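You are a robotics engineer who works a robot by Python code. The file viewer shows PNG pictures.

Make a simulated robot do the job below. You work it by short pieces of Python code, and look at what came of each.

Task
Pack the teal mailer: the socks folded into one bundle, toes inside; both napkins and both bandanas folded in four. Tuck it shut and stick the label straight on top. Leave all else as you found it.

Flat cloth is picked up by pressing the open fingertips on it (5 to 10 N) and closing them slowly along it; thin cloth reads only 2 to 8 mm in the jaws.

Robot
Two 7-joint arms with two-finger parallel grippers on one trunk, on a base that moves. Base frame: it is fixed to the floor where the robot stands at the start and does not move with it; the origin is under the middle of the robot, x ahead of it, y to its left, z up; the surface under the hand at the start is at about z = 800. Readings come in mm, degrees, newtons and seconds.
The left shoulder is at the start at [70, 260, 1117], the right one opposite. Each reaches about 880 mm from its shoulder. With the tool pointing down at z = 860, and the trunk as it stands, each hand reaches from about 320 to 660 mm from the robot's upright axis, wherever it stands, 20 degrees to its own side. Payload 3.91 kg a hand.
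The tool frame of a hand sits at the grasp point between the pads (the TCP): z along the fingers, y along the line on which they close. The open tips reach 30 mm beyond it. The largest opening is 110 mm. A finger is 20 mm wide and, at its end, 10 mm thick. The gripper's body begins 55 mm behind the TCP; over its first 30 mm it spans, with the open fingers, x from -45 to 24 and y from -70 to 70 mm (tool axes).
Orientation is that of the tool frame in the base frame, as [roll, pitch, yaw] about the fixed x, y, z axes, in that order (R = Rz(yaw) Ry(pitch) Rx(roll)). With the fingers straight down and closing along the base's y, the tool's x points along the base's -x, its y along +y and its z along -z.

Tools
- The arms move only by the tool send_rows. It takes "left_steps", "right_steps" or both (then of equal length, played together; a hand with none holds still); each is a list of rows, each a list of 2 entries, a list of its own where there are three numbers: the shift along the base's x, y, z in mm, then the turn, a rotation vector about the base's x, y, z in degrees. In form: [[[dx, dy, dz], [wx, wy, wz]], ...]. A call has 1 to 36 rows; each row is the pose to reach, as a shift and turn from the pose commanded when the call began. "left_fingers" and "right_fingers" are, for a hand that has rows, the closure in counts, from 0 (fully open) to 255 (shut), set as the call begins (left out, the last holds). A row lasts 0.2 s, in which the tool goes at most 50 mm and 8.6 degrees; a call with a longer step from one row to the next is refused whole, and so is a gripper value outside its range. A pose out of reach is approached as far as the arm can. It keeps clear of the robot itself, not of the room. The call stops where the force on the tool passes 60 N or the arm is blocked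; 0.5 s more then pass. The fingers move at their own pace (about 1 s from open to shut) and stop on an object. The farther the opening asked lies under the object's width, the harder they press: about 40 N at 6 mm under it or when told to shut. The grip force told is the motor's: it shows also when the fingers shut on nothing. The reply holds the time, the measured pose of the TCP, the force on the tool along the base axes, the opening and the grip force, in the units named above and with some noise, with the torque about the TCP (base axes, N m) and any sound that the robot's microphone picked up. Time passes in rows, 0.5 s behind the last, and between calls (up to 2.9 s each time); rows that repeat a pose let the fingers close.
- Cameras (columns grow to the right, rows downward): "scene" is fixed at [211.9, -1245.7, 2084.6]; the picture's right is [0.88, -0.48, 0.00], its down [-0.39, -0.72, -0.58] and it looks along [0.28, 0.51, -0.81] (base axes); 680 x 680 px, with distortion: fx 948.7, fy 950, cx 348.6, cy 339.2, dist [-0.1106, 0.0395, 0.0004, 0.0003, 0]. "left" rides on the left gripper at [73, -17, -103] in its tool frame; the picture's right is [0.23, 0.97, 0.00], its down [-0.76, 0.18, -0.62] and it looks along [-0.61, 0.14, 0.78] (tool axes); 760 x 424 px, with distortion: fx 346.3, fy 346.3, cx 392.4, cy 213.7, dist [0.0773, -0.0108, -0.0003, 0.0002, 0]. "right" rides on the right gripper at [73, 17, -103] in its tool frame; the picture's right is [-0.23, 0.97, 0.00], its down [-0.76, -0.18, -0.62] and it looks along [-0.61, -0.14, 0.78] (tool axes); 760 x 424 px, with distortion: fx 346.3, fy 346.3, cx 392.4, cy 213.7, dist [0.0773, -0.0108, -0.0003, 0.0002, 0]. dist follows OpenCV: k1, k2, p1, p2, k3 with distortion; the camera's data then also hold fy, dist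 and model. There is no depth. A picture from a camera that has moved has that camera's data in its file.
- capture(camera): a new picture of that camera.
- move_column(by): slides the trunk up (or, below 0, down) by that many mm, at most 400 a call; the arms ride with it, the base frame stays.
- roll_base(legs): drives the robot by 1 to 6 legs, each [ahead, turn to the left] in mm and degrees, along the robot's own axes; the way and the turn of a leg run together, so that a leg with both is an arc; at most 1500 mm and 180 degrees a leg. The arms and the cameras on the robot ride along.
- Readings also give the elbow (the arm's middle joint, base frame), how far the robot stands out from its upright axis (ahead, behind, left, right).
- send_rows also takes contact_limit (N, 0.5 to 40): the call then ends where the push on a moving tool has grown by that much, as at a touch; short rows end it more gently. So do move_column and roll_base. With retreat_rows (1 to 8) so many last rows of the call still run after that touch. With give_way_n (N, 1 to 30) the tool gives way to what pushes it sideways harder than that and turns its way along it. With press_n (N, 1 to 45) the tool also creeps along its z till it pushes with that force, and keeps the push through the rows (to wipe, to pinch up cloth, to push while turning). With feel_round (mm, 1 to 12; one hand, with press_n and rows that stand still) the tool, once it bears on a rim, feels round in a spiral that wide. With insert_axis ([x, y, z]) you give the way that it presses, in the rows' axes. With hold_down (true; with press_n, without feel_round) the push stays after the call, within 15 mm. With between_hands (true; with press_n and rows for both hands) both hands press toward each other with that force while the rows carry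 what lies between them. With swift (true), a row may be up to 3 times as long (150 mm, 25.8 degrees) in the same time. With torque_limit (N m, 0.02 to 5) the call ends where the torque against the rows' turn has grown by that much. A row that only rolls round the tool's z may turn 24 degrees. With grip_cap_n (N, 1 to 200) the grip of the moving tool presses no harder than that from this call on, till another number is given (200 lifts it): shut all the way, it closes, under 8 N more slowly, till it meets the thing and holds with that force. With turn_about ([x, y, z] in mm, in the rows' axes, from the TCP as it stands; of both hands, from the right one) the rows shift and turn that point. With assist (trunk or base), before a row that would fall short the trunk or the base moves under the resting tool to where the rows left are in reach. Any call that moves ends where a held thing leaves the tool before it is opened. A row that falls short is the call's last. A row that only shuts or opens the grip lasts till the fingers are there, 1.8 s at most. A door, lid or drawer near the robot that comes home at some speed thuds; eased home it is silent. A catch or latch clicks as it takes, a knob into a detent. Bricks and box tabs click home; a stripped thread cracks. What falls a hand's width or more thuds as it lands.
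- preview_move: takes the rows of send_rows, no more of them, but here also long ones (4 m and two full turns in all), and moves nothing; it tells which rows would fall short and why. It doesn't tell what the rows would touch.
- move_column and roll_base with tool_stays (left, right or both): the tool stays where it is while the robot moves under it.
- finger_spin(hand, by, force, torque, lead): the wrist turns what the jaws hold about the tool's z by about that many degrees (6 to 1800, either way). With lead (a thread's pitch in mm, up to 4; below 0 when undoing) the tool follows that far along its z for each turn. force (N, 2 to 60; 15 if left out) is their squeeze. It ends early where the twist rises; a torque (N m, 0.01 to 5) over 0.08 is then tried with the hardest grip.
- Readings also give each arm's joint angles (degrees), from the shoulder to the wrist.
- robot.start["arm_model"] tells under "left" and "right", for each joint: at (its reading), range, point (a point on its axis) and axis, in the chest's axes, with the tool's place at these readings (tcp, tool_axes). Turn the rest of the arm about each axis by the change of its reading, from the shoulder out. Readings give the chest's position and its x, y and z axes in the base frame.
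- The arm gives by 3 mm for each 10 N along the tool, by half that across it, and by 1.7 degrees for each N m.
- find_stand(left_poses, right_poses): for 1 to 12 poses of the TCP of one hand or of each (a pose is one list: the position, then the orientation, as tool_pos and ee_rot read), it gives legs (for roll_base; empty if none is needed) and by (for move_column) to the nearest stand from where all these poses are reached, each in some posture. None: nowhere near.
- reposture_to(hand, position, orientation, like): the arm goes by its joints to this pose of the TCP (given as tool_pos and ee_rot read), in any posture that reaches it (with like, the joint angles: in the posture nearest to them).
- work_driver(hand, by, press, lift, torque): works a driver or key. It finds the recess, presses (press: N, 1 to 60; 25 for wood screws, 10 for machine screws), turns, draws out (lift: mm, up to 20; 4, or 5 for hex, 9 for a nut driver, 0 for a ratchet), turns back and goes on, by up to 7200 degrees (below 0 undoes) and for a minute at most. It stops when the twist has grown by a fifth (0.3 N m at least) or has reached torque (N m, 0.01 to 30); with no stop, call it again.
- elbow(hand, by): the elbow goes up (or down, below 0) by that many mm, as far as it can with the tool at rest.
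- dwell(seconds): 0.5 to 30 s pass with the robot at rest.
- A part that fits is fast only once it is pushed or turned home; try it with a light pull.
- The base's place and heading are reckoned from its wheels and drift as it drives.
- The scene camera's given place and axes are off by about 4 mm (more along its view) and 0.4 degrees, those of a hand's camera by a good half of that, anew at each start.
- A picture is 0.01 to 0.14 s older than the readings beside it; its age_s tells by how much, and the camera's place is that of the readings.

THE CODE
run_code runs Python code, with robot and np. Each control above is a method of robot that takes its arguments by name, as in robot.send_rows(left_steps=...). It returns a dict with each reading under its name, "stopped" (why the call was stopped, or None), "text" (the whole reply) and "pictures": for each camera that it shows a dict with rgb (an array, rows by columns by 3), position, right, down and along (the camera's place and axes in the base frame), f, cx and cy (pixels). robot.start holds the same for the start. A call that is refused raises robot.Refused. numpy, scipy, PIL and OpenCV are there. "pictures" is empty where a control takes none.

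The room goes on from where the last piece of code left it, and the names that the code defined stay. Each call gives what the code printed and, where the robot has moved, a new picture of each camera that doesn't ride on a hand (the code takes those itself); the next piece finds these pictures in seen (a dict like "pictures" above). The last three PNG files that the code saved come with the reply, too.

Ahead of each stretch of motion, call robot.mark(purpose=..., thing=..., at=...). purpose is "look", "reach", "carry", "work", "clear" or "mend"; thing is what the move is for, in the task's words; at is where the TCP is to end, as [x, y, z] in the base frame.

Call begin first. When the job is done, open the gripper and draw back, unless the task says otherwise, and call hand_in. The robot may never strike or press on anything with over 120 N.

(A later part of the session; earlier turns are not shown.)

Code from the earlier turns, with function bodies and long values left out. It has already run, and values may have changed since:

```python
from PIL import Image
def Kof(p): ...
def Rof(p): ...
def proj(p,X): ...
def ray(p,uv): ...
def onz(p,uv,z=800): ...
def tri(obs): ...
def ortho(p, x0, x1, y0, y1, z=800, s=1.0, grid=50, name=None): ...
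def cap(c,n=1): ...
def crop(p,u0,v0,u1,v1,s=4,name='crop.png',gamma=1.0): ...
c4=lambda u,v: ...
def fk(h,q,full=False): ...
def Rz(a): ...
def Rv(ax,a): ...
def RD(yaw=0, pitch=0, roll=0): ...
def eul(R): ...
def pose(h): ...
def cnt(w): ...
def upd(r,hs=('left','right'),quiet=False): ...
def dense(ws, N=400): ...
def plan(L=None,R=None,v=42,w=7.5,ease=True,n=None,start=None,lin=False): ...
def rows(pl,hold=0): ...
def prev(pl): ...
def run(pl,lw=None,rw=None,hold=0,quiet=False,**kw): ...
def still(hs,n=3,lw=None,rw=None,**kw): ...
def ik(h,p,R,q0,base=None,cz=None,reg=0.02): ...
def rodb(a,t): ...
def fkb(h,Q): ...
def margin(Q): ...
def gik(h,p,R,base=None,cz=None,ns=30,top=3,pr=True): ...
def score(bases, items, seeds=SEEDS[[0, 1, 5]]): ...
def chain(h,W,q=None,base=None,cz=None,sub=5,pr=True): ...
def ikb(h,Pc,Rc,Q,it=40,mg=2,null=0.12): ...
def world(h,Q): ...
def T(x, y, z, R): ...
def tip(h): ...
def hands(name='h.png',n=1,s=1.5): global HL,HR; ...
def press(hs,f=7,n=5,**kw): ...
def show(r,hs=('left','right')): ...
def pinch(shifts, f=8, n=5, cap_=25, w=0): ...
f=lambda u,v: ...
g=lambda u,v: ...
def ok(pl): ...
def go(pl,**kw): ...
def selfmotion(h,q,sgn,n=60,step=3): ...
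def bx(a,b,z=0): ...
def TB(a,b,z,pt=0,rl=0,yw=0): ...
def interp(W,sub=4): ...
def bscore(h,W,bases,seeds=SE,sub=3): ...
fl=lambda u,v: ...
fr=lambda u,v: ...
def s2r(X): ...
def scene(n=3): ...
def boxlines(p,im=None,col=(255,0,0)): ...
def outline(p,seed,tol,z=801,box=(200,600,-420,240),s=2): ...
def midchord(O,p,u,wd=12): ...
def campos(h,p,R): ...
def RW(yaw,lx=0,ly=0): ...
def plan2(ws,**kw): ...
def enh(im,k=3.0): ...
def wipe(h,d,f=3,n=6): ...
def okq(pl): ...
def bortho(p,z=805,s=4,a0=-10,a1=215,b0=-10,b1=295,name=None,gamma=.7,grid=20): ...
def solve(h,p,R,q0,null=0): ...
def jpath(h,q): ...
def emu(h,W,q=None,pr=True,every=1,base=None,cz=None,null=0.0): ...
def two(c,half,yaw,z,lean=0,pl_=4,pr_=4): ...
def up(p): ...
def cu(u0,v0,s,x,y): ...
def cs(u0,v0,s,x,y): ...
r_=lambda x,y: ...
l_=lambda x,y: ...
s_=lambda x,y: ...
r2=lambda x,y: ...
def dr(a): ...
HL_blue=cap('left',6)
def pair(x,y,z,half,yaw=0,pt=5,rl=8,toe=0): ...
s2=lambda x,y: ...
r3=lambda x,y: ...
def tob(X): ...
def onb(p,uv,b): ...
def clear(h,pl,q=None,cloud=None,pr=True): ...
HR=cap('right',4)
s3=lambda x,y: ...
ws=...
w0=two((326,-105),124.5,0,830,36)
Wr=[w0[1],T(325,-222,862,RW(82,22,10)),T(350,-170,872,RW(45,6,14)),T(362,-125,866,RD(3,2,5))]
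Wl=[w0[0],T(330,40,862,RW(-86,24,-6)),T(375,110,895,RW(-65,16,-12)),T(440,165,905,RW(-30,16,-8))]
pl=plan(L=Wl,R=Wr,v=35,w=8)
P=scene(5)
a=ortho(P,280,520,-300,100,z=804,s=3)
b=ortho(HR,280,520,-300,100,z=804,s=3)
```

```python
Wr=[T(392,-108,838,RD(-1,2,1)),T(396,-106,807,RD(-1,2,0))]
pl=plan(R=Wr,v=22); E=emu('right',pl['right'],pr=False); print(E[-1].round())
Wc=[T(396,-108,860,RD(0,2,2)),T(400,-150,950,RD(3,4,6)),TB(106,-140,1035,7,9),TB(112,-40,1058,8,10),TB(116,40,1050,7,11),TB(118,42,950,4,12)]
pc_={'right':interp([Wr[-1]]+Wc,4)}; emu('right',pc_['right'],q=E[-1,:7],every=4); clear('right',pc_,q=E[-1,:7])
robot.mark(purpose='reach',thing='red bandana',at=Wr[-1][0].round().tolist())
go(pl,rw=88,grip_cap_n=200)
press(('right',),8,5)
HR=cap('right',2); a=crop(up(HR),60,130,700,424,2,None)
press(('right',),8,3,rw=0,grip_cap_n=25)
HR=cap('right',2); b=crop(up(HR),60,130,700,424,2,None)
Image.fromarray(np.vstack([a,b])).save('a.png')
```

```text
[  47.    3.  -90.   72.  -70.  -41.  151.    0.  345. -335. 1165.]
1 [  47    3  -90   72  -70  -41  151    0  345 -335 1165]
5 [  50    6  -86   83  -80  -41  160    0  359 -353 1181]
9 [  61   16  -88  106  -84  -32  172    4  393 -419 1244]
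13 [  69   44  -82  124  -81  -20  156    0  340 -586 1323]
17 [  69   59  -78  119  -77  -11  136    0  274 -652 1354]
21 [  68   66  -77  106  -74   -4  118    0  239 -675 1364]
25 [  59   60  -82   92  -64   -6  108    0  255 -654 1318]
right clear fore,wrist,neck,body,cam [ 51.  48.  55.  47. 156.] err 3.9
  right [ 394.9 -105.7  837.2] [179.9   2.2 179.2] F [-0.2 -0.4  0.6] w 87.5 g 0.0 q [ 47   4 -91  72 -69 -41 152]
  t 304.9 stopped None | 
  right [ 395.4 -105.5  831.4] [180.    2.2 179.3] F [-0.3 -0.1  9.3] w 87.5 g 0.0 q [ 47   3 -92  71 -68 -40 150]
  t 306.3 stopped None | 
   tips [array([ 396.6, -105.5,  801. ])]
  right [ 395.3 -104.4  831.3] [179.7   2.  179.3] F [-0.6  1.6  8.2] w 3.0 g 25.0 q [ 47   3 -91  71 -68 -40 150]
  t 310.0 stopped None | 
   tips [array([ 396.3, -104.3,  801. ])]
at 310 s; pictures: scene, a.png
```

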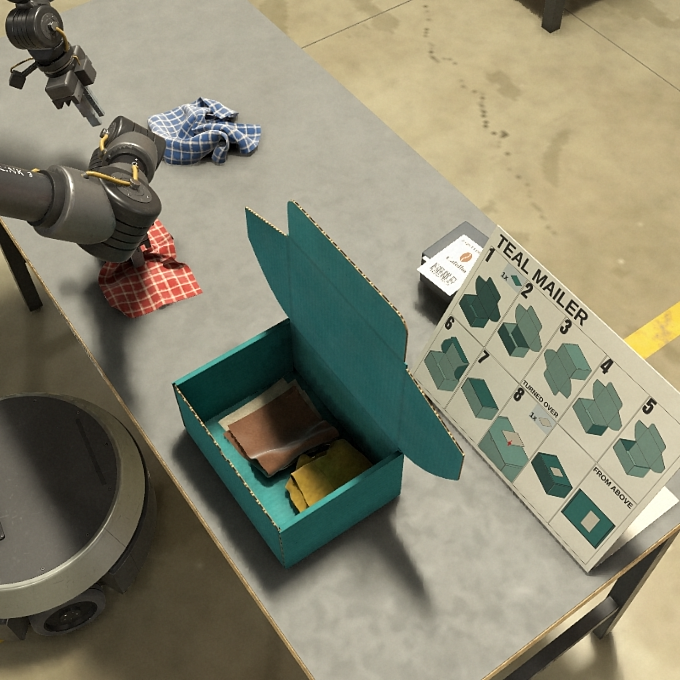

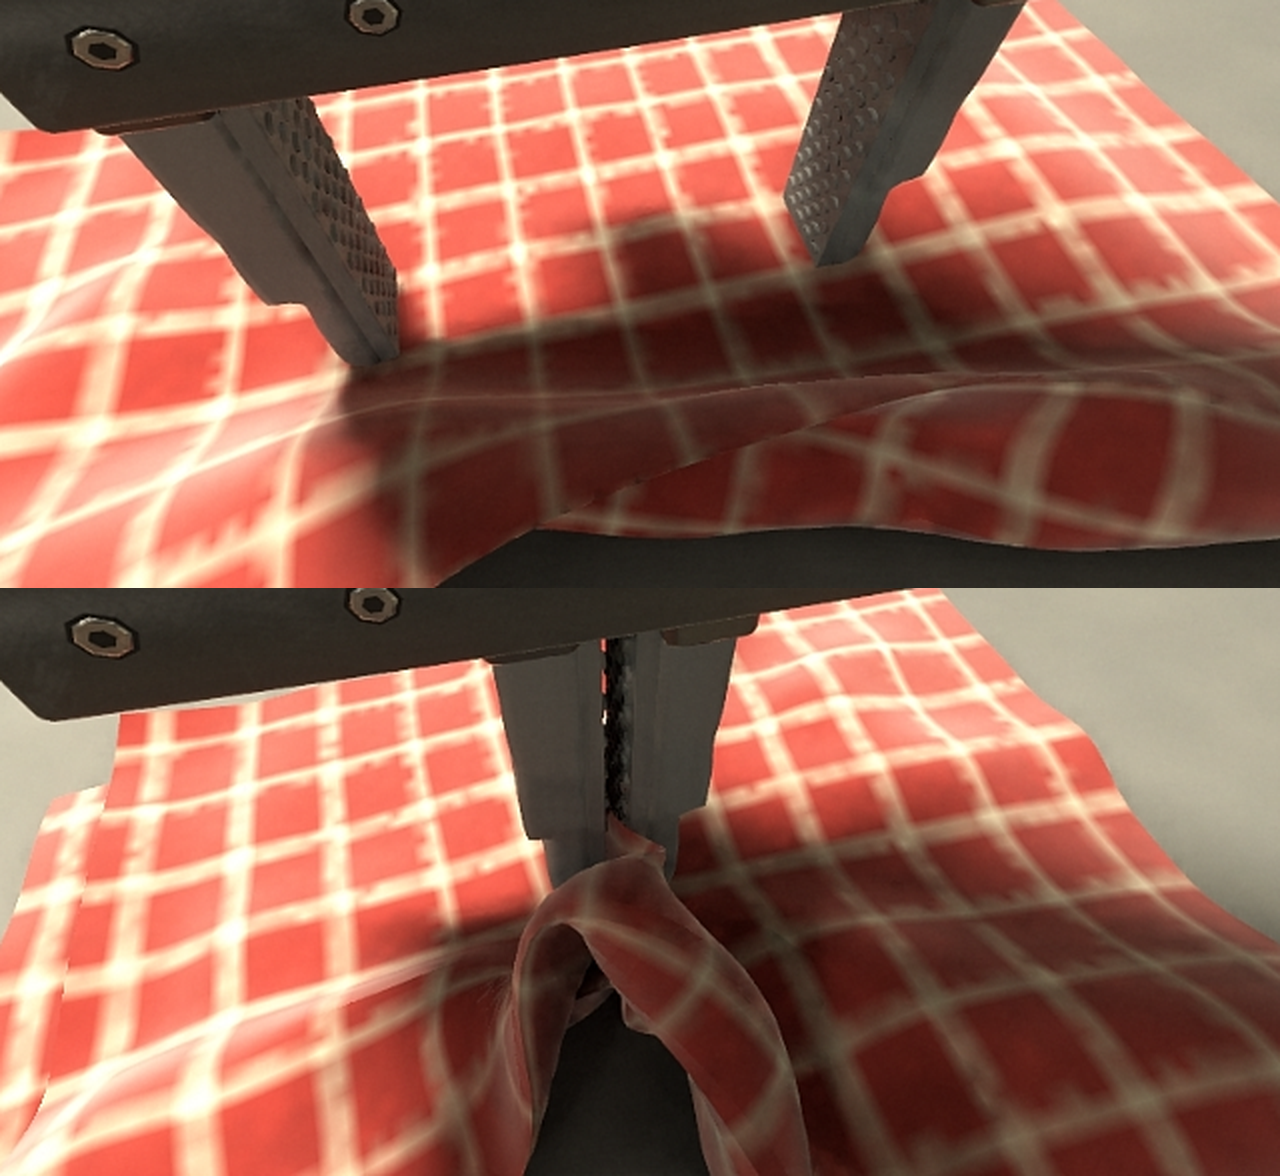

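```python
Wc=[T(396,-118,860,RD(3,2,4)),T(398,-190,950,RD(8,4,9)),TB(106,-140,1035,6,10),TB(114,-40,1058,6,10),TB(118,40,1050,5,11),TB(120,44,965,3,12)]
pl=plan(R=Wc,v=32); clear('right',pl)
robot.mark(purpose='carry',thing='red bandana',at=TB(120,135,835,3,22)[0].round().tolist())
go(pl,hold=2)
HR=cap('right',3); crop(up(HR),60,100,700,424,2,'a.png',.8)
P=scene(3); crop(P,160,250,380,520,4.5,'b.png',.7)
```

```text
right clear fore,wrist,neck,body,cam [ 47.  44.  52.  45. 154.] err 0.0
  right [ 462.5 -496.5  991.2] [ 168.3    3.2 -172. ] F [0.2 0.2 0.2] w 3.0 g 25.2 q [ 68  60 -93  94 -61  -2 112]
  t 314.6 stopped None |
at 315 s; pictures: scene, a.png, b.png
```

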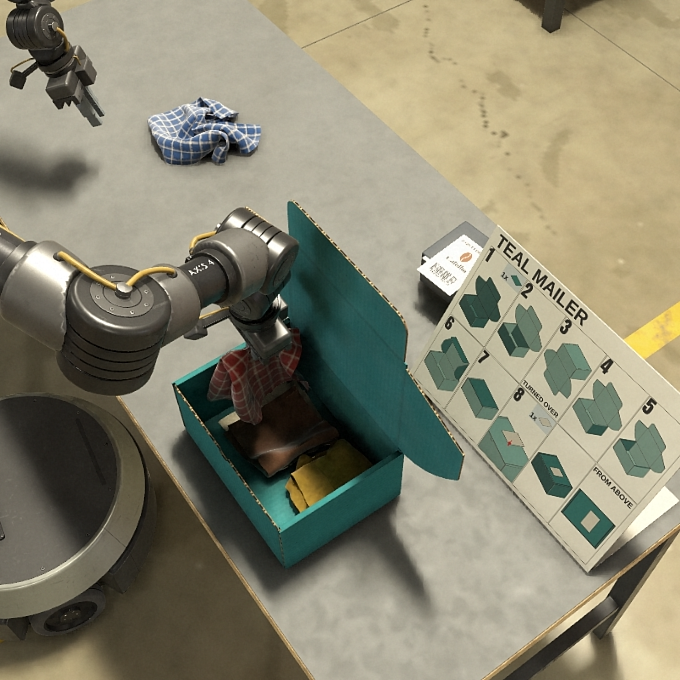

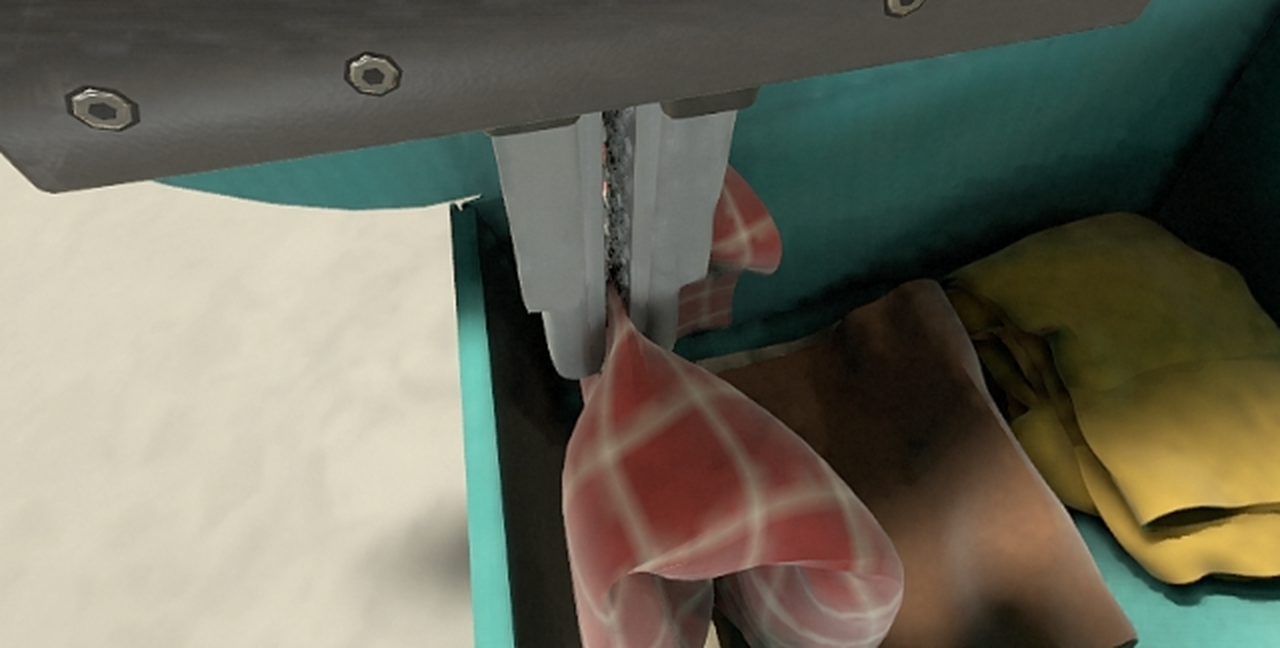

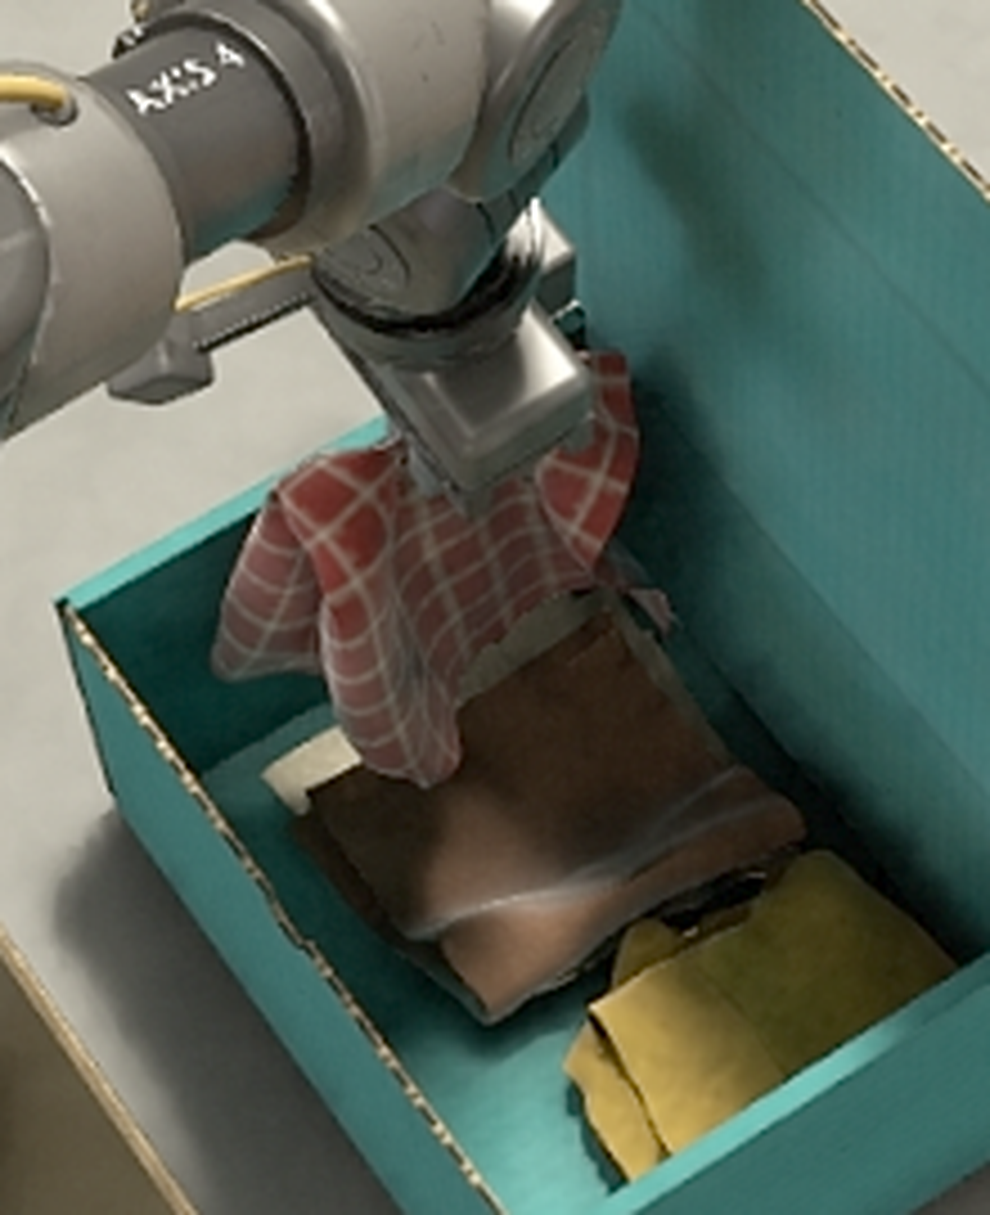

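```python
Wc=[TB(101,30,945,3,13),TB(103,42,924,3,14),TB(109,70,904,3,16),TB(114,100,878,3,19),TB(118,124,853,3,21),TB(120,138,838,3,22)]
pl=plan(R=Wc,v=18); clear('right',pl)
go(pl)
HR=cap('right',3); crop(up(HR),60,100,700,424,2,'a.png',.7)
P=scene(3); crop(P,160,250,380,520,4.5,'b.png',.7)
```

```text
right clear fore,wrist,neck,body,cam [ 39.  37.  44.  40. 146.] err 0.0
  right [ 477.5 -593.2  866.7] [ 158.     2.7 -171.8] F [0.2 0.7 0.7] w 3.0 g 25.0 q [  57   45 -102   39  -50   33   80]
  t 318.0 stopped None |
at 318 s; pictures: scene, a.png, b.png
```

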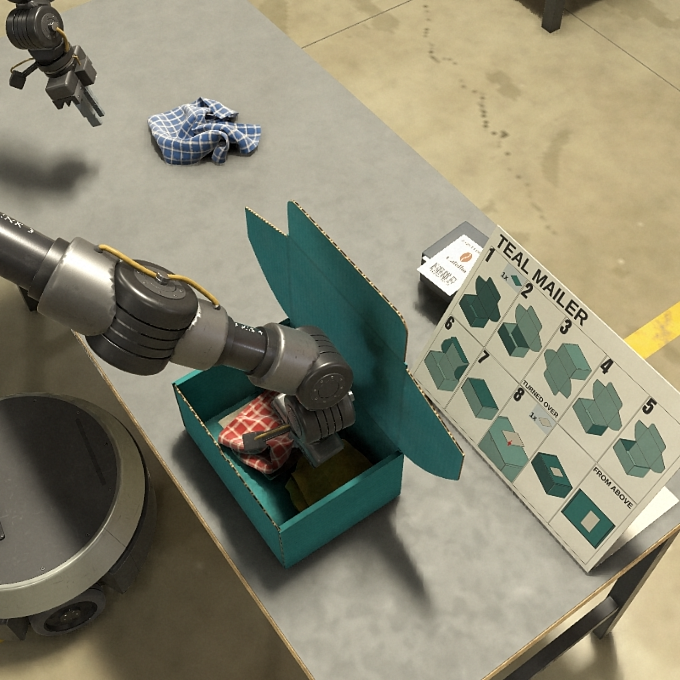

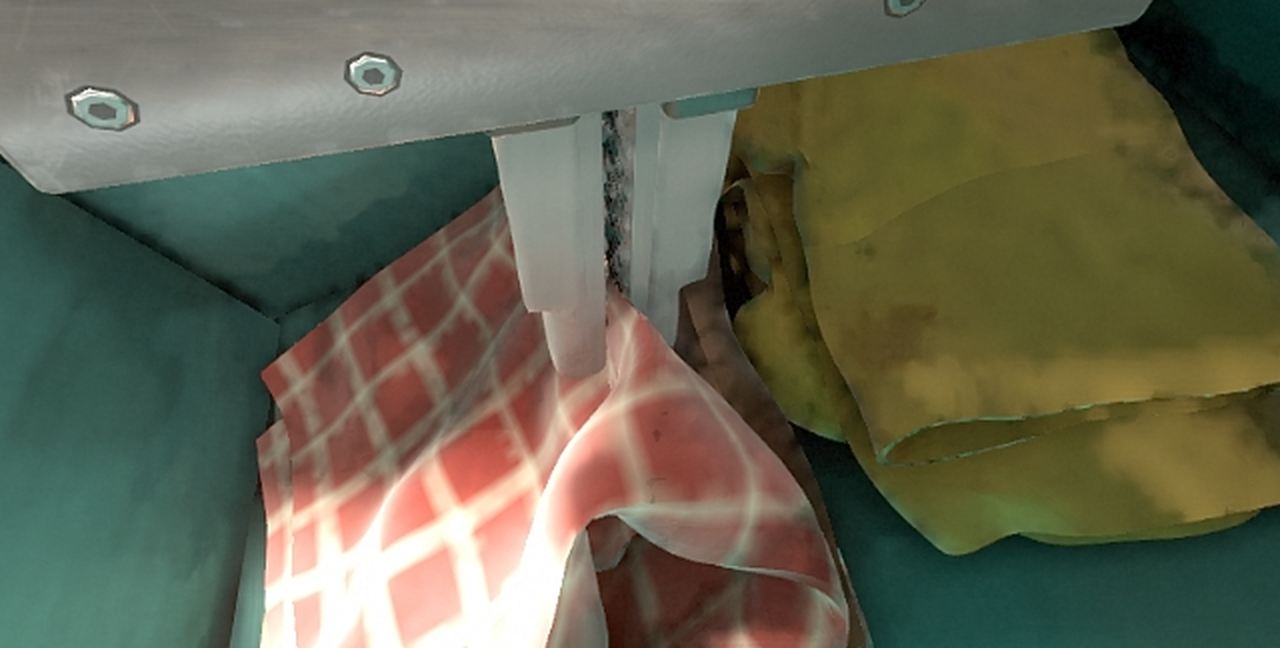

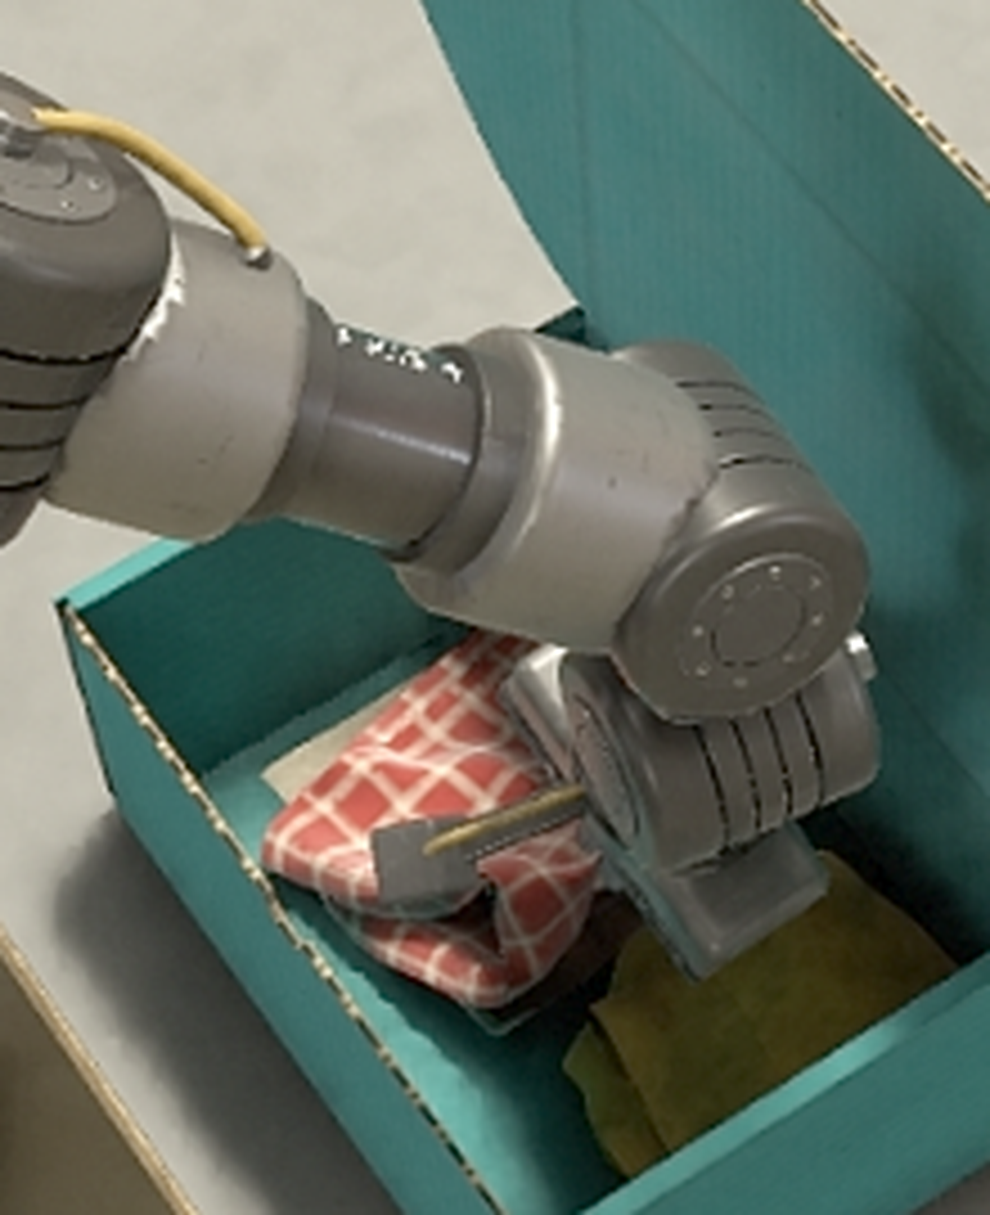

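```python
W=[TB(119,156,846,3,22),TB(118,168,872,4,18),TB(105,135,925,8,8),TB(70,80,968,10,0)]
robot.mark(purpose='clear',thing='red bandana',at=W[-1][0].round().tolist())
still(('right',),1,rw=16,grip_cap_n=200)
go(plan(R=W,v=28))
HR=cap('right',3); crop(up(HR),160,130,600,424,2.8,'a.png',.7)
P=scene(5); crop(P,190,340,390,520,5.5,'b.png',.7)
```

```text
right [ 478.2 -593.3  866.3] [ 158.     2.7 -171.8] F [0.  0.4 0.6] w 15.8 g 0.0 q [  57   45 -102   38  -50   33   80]
  t 318.8 stopped None | 
  right [ 414.  -531.8  999.9] [-179.9   10.2 -171.2] F [-0.1 -0.1  0.5] w 15.8 g 0.1 q [ 64  70 -93 110 -57 -22 114]
  t 321.2 stopped None |
at 321 s; pictures: scene, a.png, b.png
```

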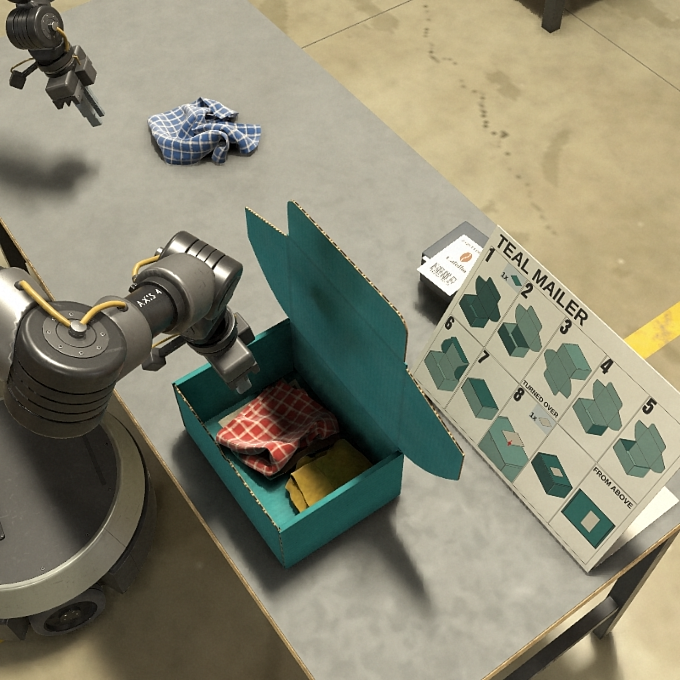

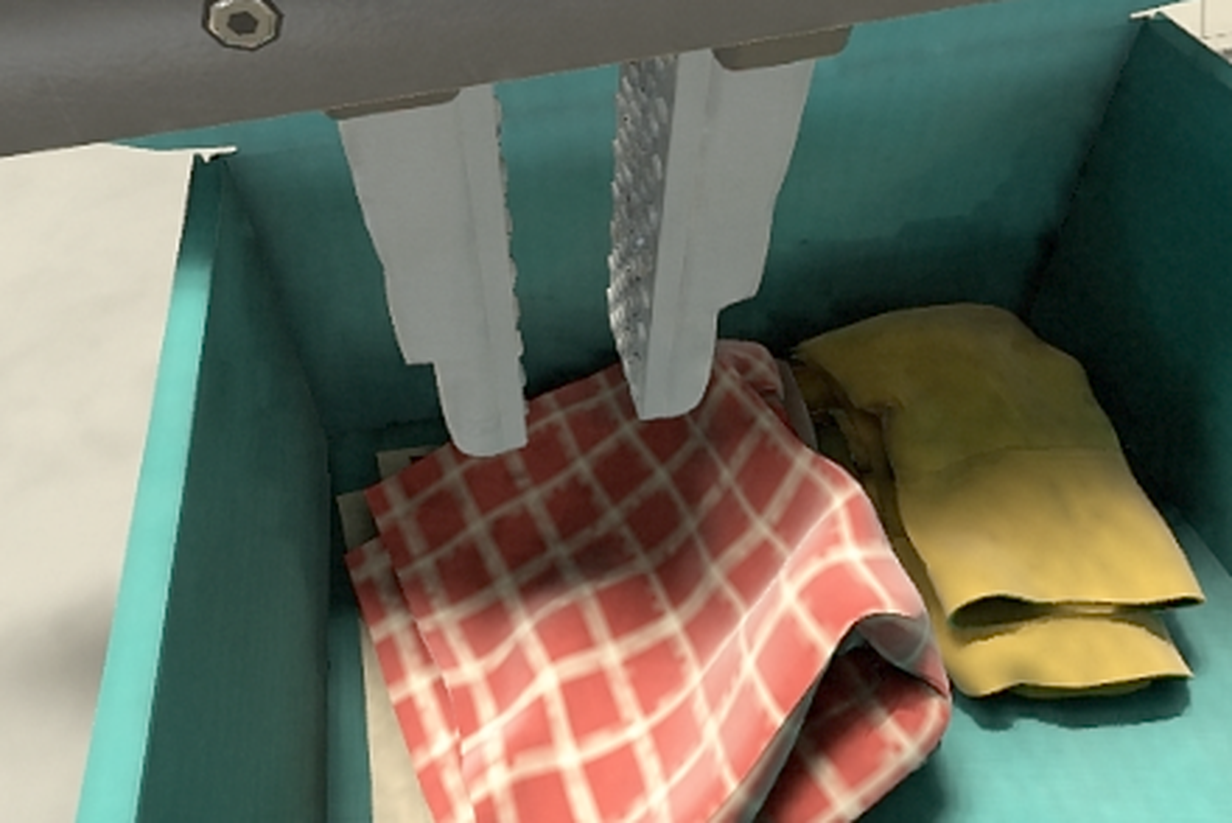

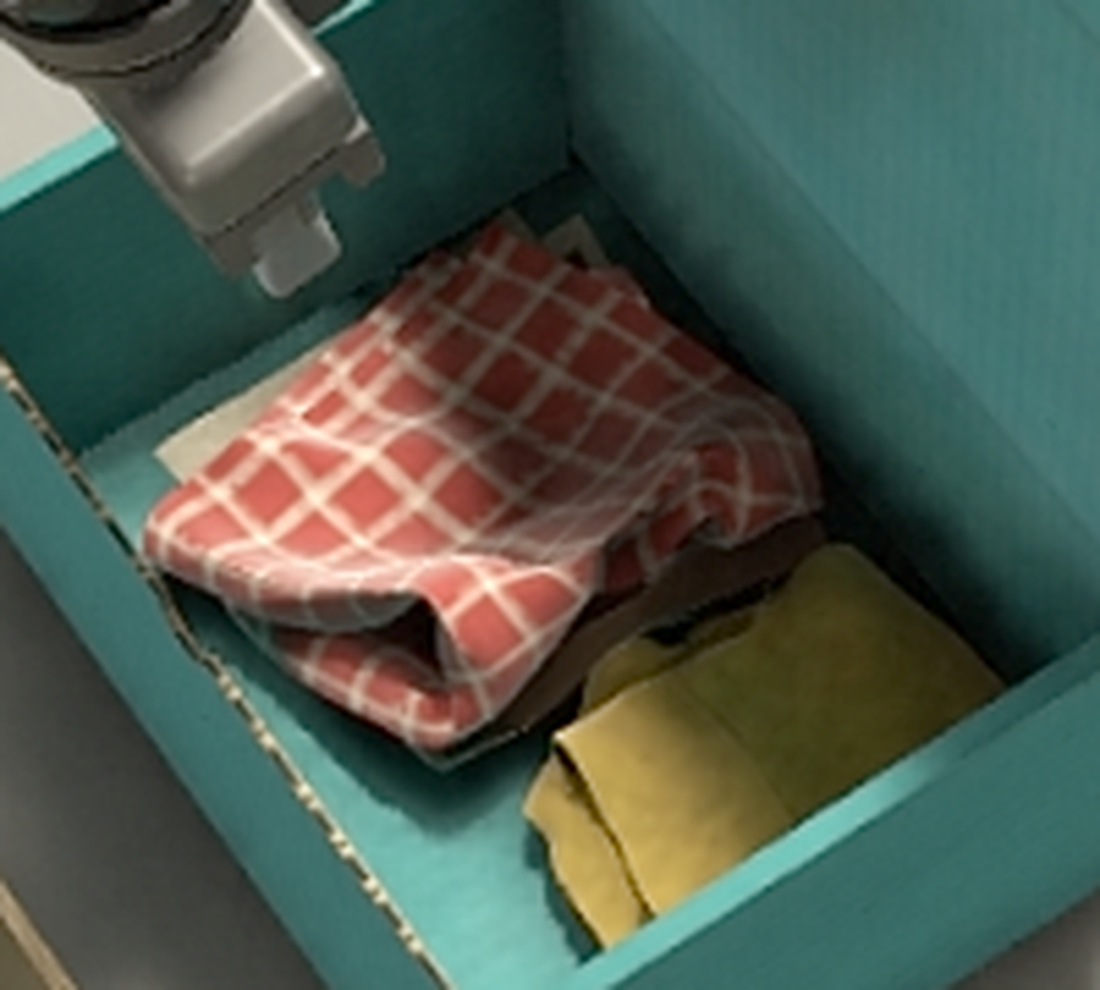

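```python
crop(up(HL_blue),35,270,325,424,4.6,'a.png',.9)
P=scene(10); crop(P,140,88,272,175,10,'b.png',.8)
ortho(HL_blue,520,780,20,280,z=812,s=4,grid=20,name='o.png')
```

```text
at 321 s; pictures: a.png, b.png, o.png
```

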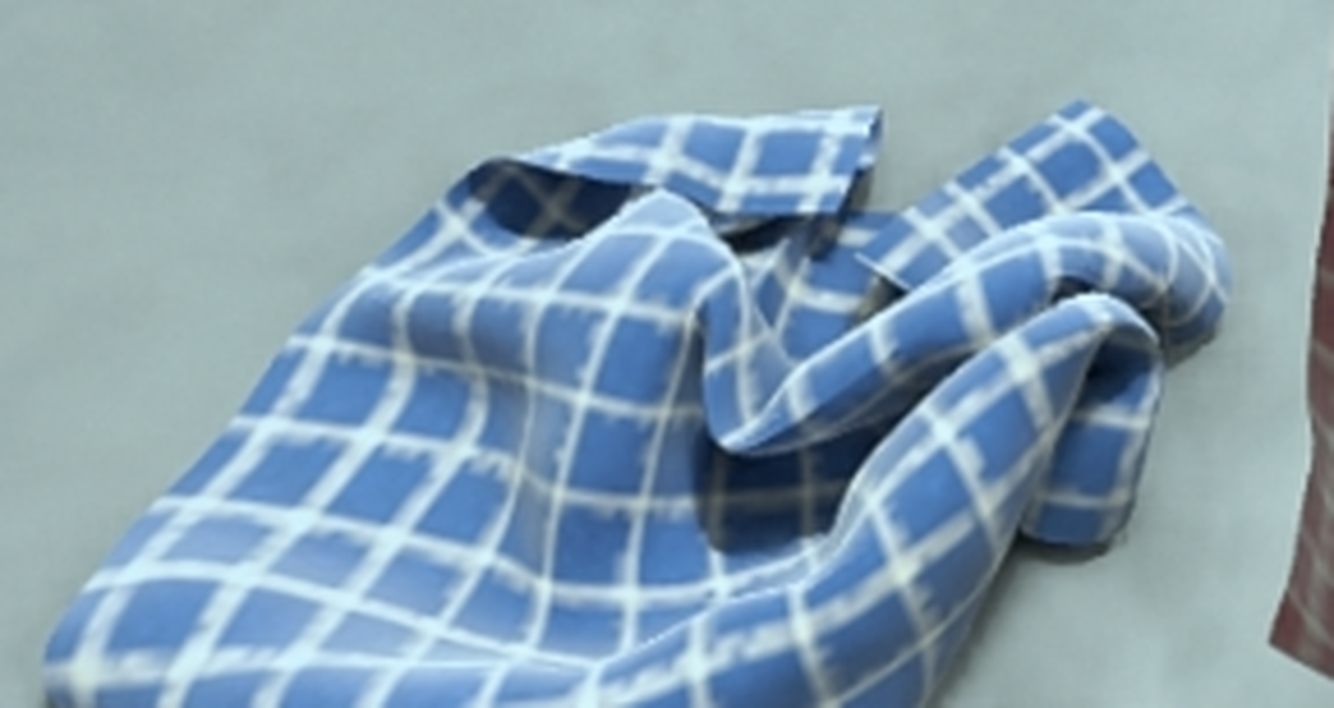

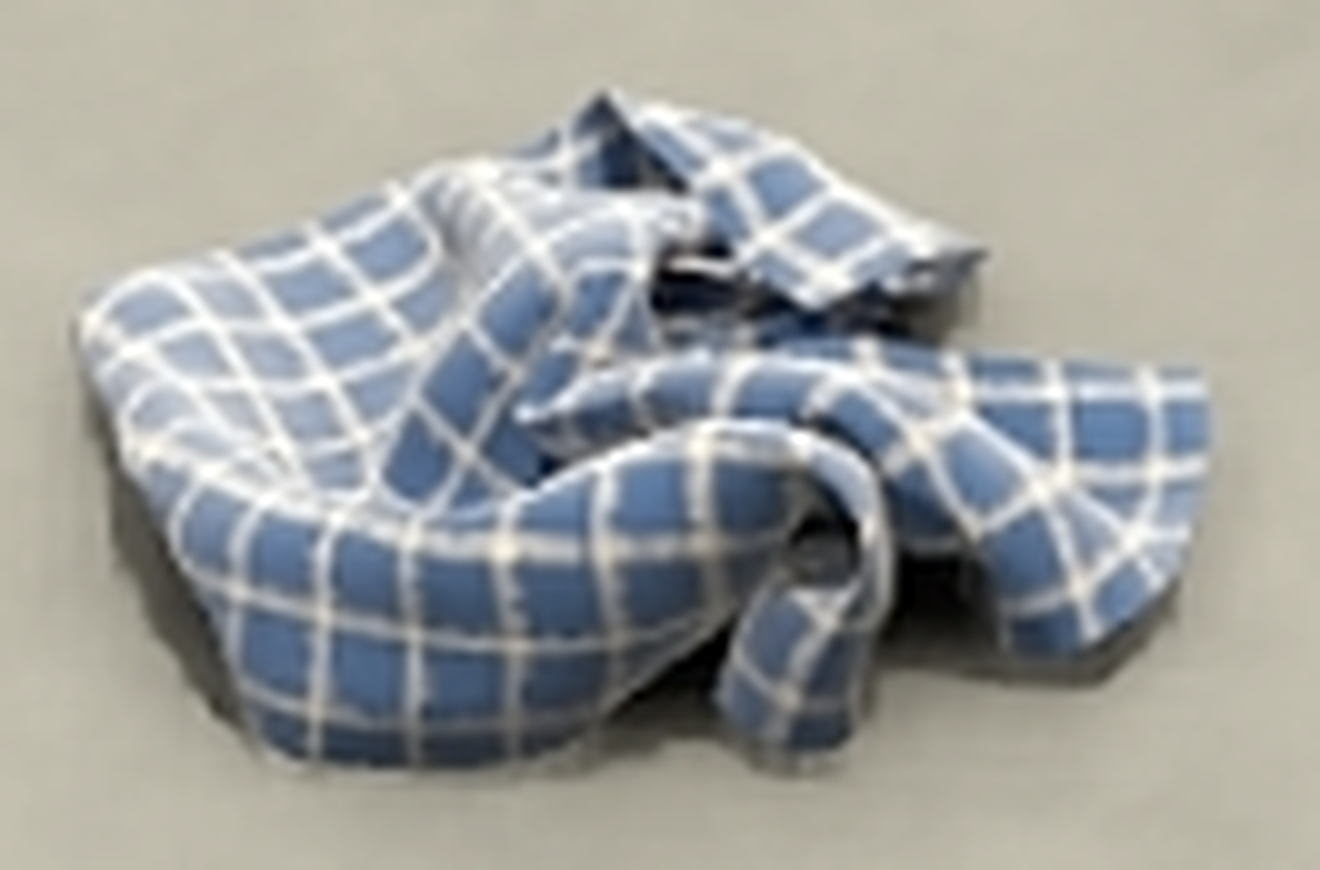

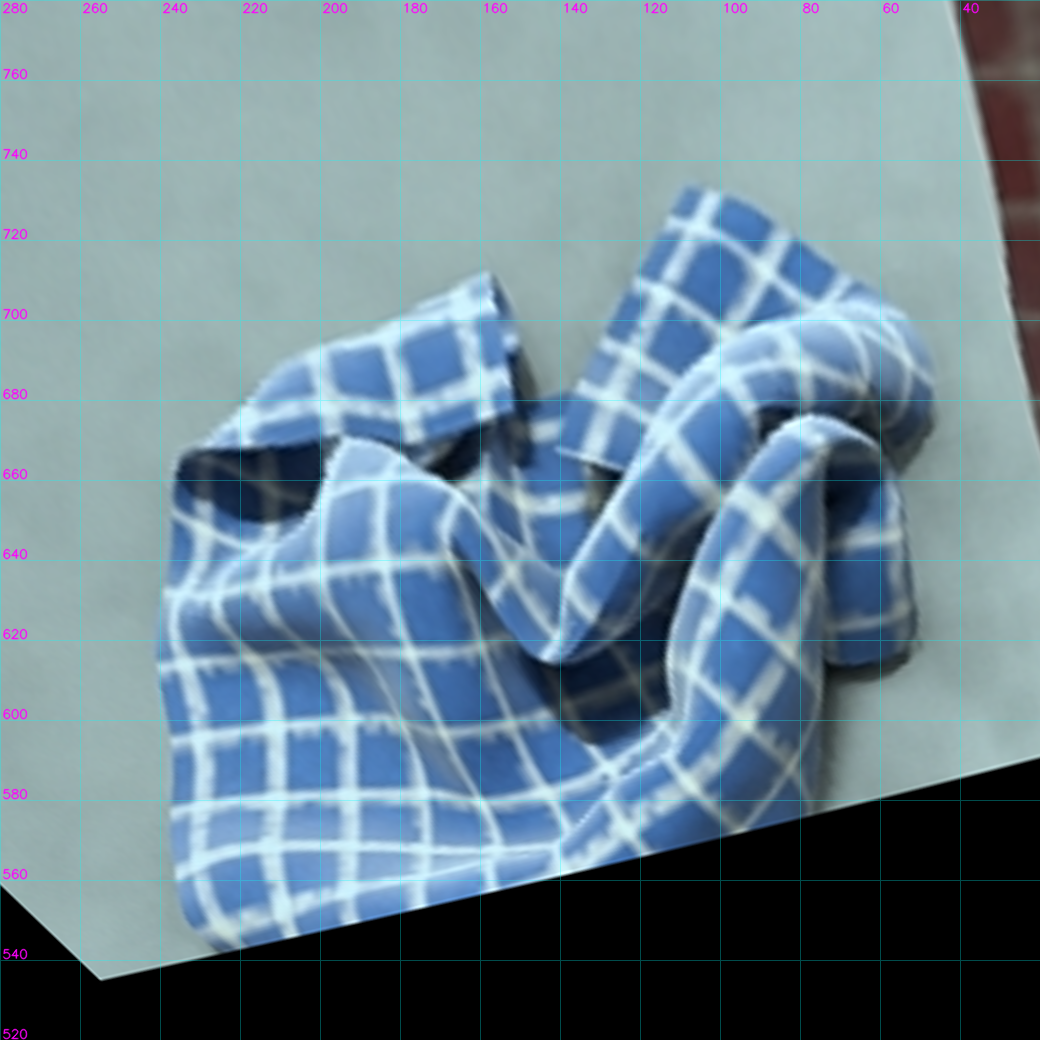

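```python
lb=lambda x,y:cu(35,270,4.6,x,y); sb=lambda x,y:cs(140,88,10,x,y)
for nm,a,b in (('E',(843,213),(818,312)),('farfold',(880,107),(988,252)),('cross1',(828,187),(825,278)),('cross2',(735,193),(765,245)),('arch',(490,160),(605,90)),('F?',(1082,100),(1203,370)),('F',(855,255),(828,335)),('hump',(660,192),(690,205)),('V',(728,445),(520,415)),('end',(1105,540),(850,750))):
    X,r=tri([(HL_blue,lb(*a)),(P,sb(*b))]); print(nm,X,r)
for base,cz in (((1.6,-80.5,-.6),1425),((1.6,-80.5,-.6),1300),((70,-81,-.6),1425),((70,-81,-.6),1350)):
    for R in (RD(0,15),RD(0,25),RW(-90,20,0)):
        E=emu('left',plan(L=[T(600,170,880,R),T(685,170,850,R),T(685,170,803,R)])['left'],pr=False,base=base,cz=cz); print(base[0],cz,eul(R).round(),E[-1,:8].round())
```

```text
E [665.4 143.8 829.2] [array([ 0.2, -1.2]), array([ 0.3, -0.5])]
farfold [705.4 154.5 819.4] [array([ 0.1, -0.7]), array([ 0.2, -0.3])]
cross1 [669.7 150.  831.3] [array([ 0.1, -1.1]), array([ 0.3, -0.5])]
cross2 [665.1 171.1 825.5] [array([ 0.2, -1.1]), array([ 0.3, -0.4])]
arch [652.6 222.8 831.8] [array([ 0.2, -1.1]), array([ 0.3, -0.4])]
F? [730.3 106.6 815.1] [array([ 0. , -0.5]), array([ 0.1, -0.2])]
F [662.5 138.4 824.6] [array([-0.3,  2.2]), array([-0.7,  1.1])]
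hump [655.5 184.  831.2] [array([ 0.3, -2. ]), array([ 0.5, -0.8])]
V [600.2 134.2 838.4] [array([ 0.7, -2.4]), array([ 0.7, -0.7])]
end [628.   56.  797.6] [array([-0.6,  3.1]), array([-1.1,  1.2])]
1.6 1425 [180.  15. 180.] [  66.    5. -146.   30.  -23.   16.  148.   11.]
1.6 1425 [180.  25. 180.] [ 56.  15. -94.  35. -31. -16. 104.   0.]
1.6 1425 [160.   0.  90.] [  59.    6. -111.   18.  -34.    2.   25.    0.]
1.6 1300 [180.  15. 180.] [ 71.  20. -95.  51. -56. -14. 118.   0.]
1.6 1300 [180.  25. 180.] [ 67.  27. -93.  66. -47. -27. 120.   0.]
1.6 1300 [160.   0.  90.] [ 71.  24. -99.  59. -50. -18.  32.   0.]
70 1425 [180.  15. 180.] [ 57.  21. -96.  51. -42. -19. 114.   0.]
70 1425 [180.  25. 180.] [ 53.  27. -95.  62. -30. -30. 112.   0.]
70 1425 [160.   0.  90.] [  59.   23. -107.   57.  -34.  -20.   32.    0.]
70 1350 [180.  15. 180.] [ 65.  27. -96.  67. -52. -23. 125.   0.]
70 1350 [180.  25. 180.] [ 61.  32. -96.  77. -41. -34. 122.   0.]
70 1350 [160.   0.  90.] [ 64.  29. -99.  73. -45. -28.  36.   0.]
at 321 s; pictures: none, as the robot has not moved
```

```python
ln=40; Rg=RW(-80,ln*np.cos(np.radians(10)),ln*np.sin(np.radians(10)))
ax=Rg[:,2]; nn=Rg[:,1]*np.sign(Rg[2,1]); hem=np.array([660.5,161,826.]); ctr=hem+13*nn+16*ax; print(ctr,ax,nn)
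Wl=[T(540,160,895,RW(-60,30,0)),T(*(ctr-42*ax),Rg)]
pl=plan(L=Wl,v=38,w=8); emu('left',pl['left'],every=3)
print(okq(plan(L=Wl+[T(*ctr,Rg)])))
robot.mark(purpose='reach',thing='blue bandana',at=(ctr-30*ax).round().tolist())
go(pl,lw=32)
HL=cap('left',4); crop(up(HL),150,130,600,424,2.8,'a.png',.8)
for X in (hem,[665.4,143.8,829.2],[705.4,154.5,819.4],ctr,ctr-16*nn,ctr+16*nn): print(((np.array([759,423])-proj(HL,np.array([X],float))[0]-[150,130])*2.8).round())
```

```text
[680.4 164.5 822.1] [ 0.6  0.1 -0.8] [0.8 0.1 0.6]
1 [  58   46  -97  111  -47  -42  104    0  313  430 1270]
4 [  59   41 -102  104  -39  -49   79    0  335  403 1266]
7 [  63   31 -110   84  -27  -48   54    0  373  344 1260]
9 [  63   23 -116   70  -20  -44   44    0  388  300 1249]
OK
  left [634.1 156.6 877.4] [139.8  -0.1  99.8] F [-0.2  1.1  0.1] w 32.0 g 0.2 q [  63   23 -116   70  -19  -44   45]
  t 323.5 stopped None | 
[677. 465.]
[676. 369.]
[548. 442.]
[605. 487.]
[689. 506.]
[523. 469.]
at 324 s; pictures: scene, a.png
```

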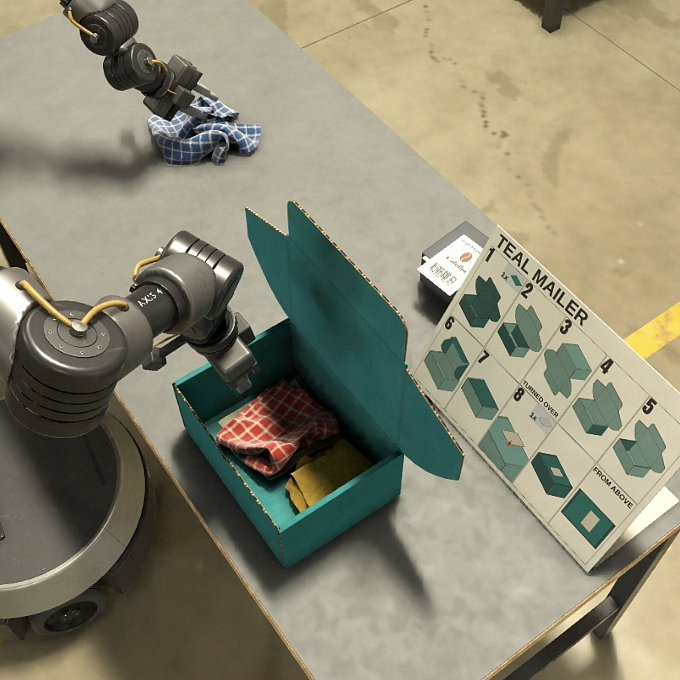

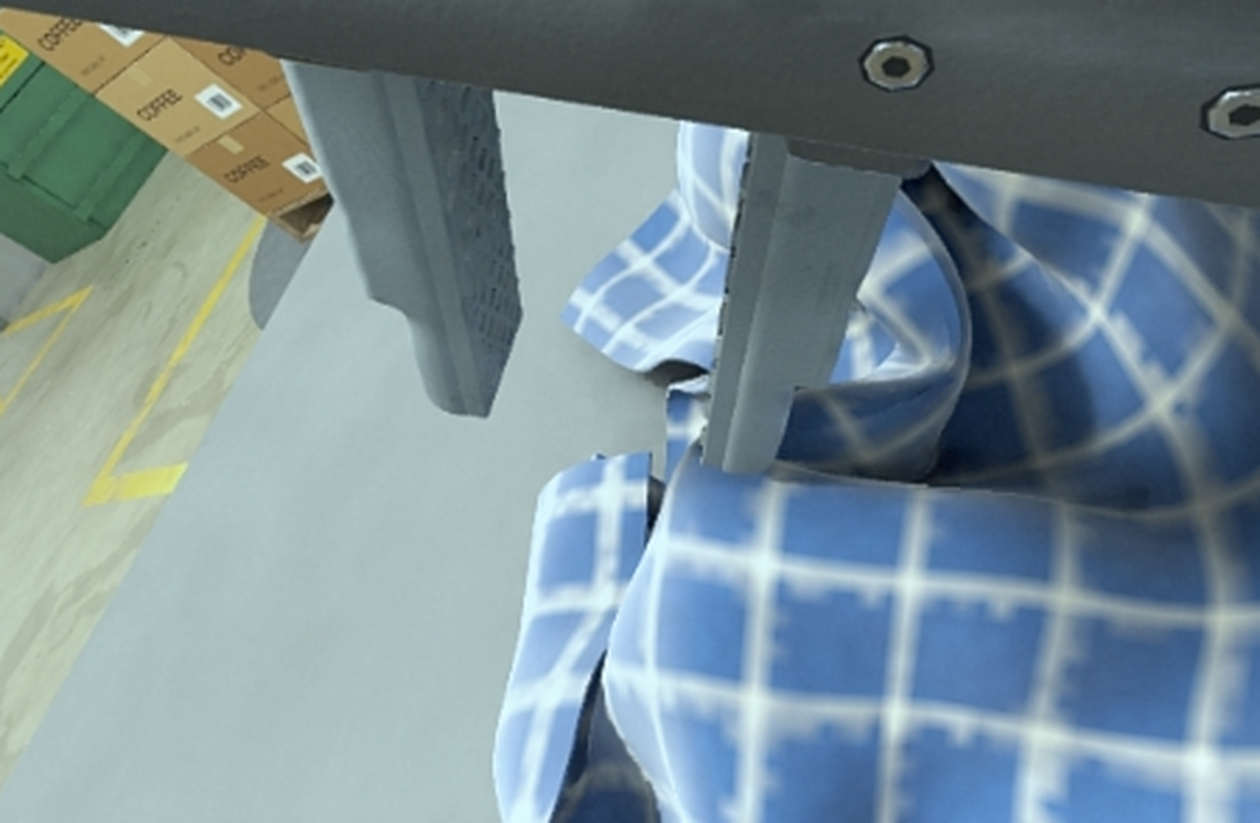

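```python
HL=cap('left',8); lc=lambda x,y:cu(150,130,2.8,x,y)
for nm,a,b,c in (('E',(843,213),(818,312),(650,454)),('cross1',(828,187),(825,278),(611,492)),('cross2',(735,193),(765,245),(603,597)),('F?',(1082,100),(1203,370),(560,315))):
    print(nm,'LL',tri([(HL_blue,lb(*a)),(HL,lc(*c))]),'\n   SL',tri([(P,sb(*b)),(HL,lc(*c))]))
crop(up(HL),300,230,460,424,6,'a.png',.7)
```

```text
E LL (array([681.2, 151.5, 810.8]), [array([-0.,  2.]), array([-4.1,  0.2])]) 
   SL (array([670.4, 156. , 819.9]), [array([ 0.8, -1.3]), array([-6. , -0.1])])
cross1 LL (array([688.3, 159.6, 810. ]), [array([0.1, 2.4]), array([-5.1,  0.4])]) 
   SL (array([675.5, 164.2, 820.7]), [array([ 0.8, -1.5]), array([-6.7, -0. ])])
cross2 LL (array([679.4, 179.7, 810.6]), [array([0.1, 2.7]), array([-6.2,  0.6])]) 
   SL (array([670. , 181.9, 818.5]), [array([ 0.8, -1.7]), array([-8.,  0.])])
F? LL (array([740.5, 109.7, 804.5]), [array([0.1, 0.8]), array([-1.5,  0.1])]) 
   SL (array([733.2, 113.5, 809.3]), [array([ 0.3, -0.5]), array([-1.8,  0. ])])
at 324 s; pictures: a.png
```

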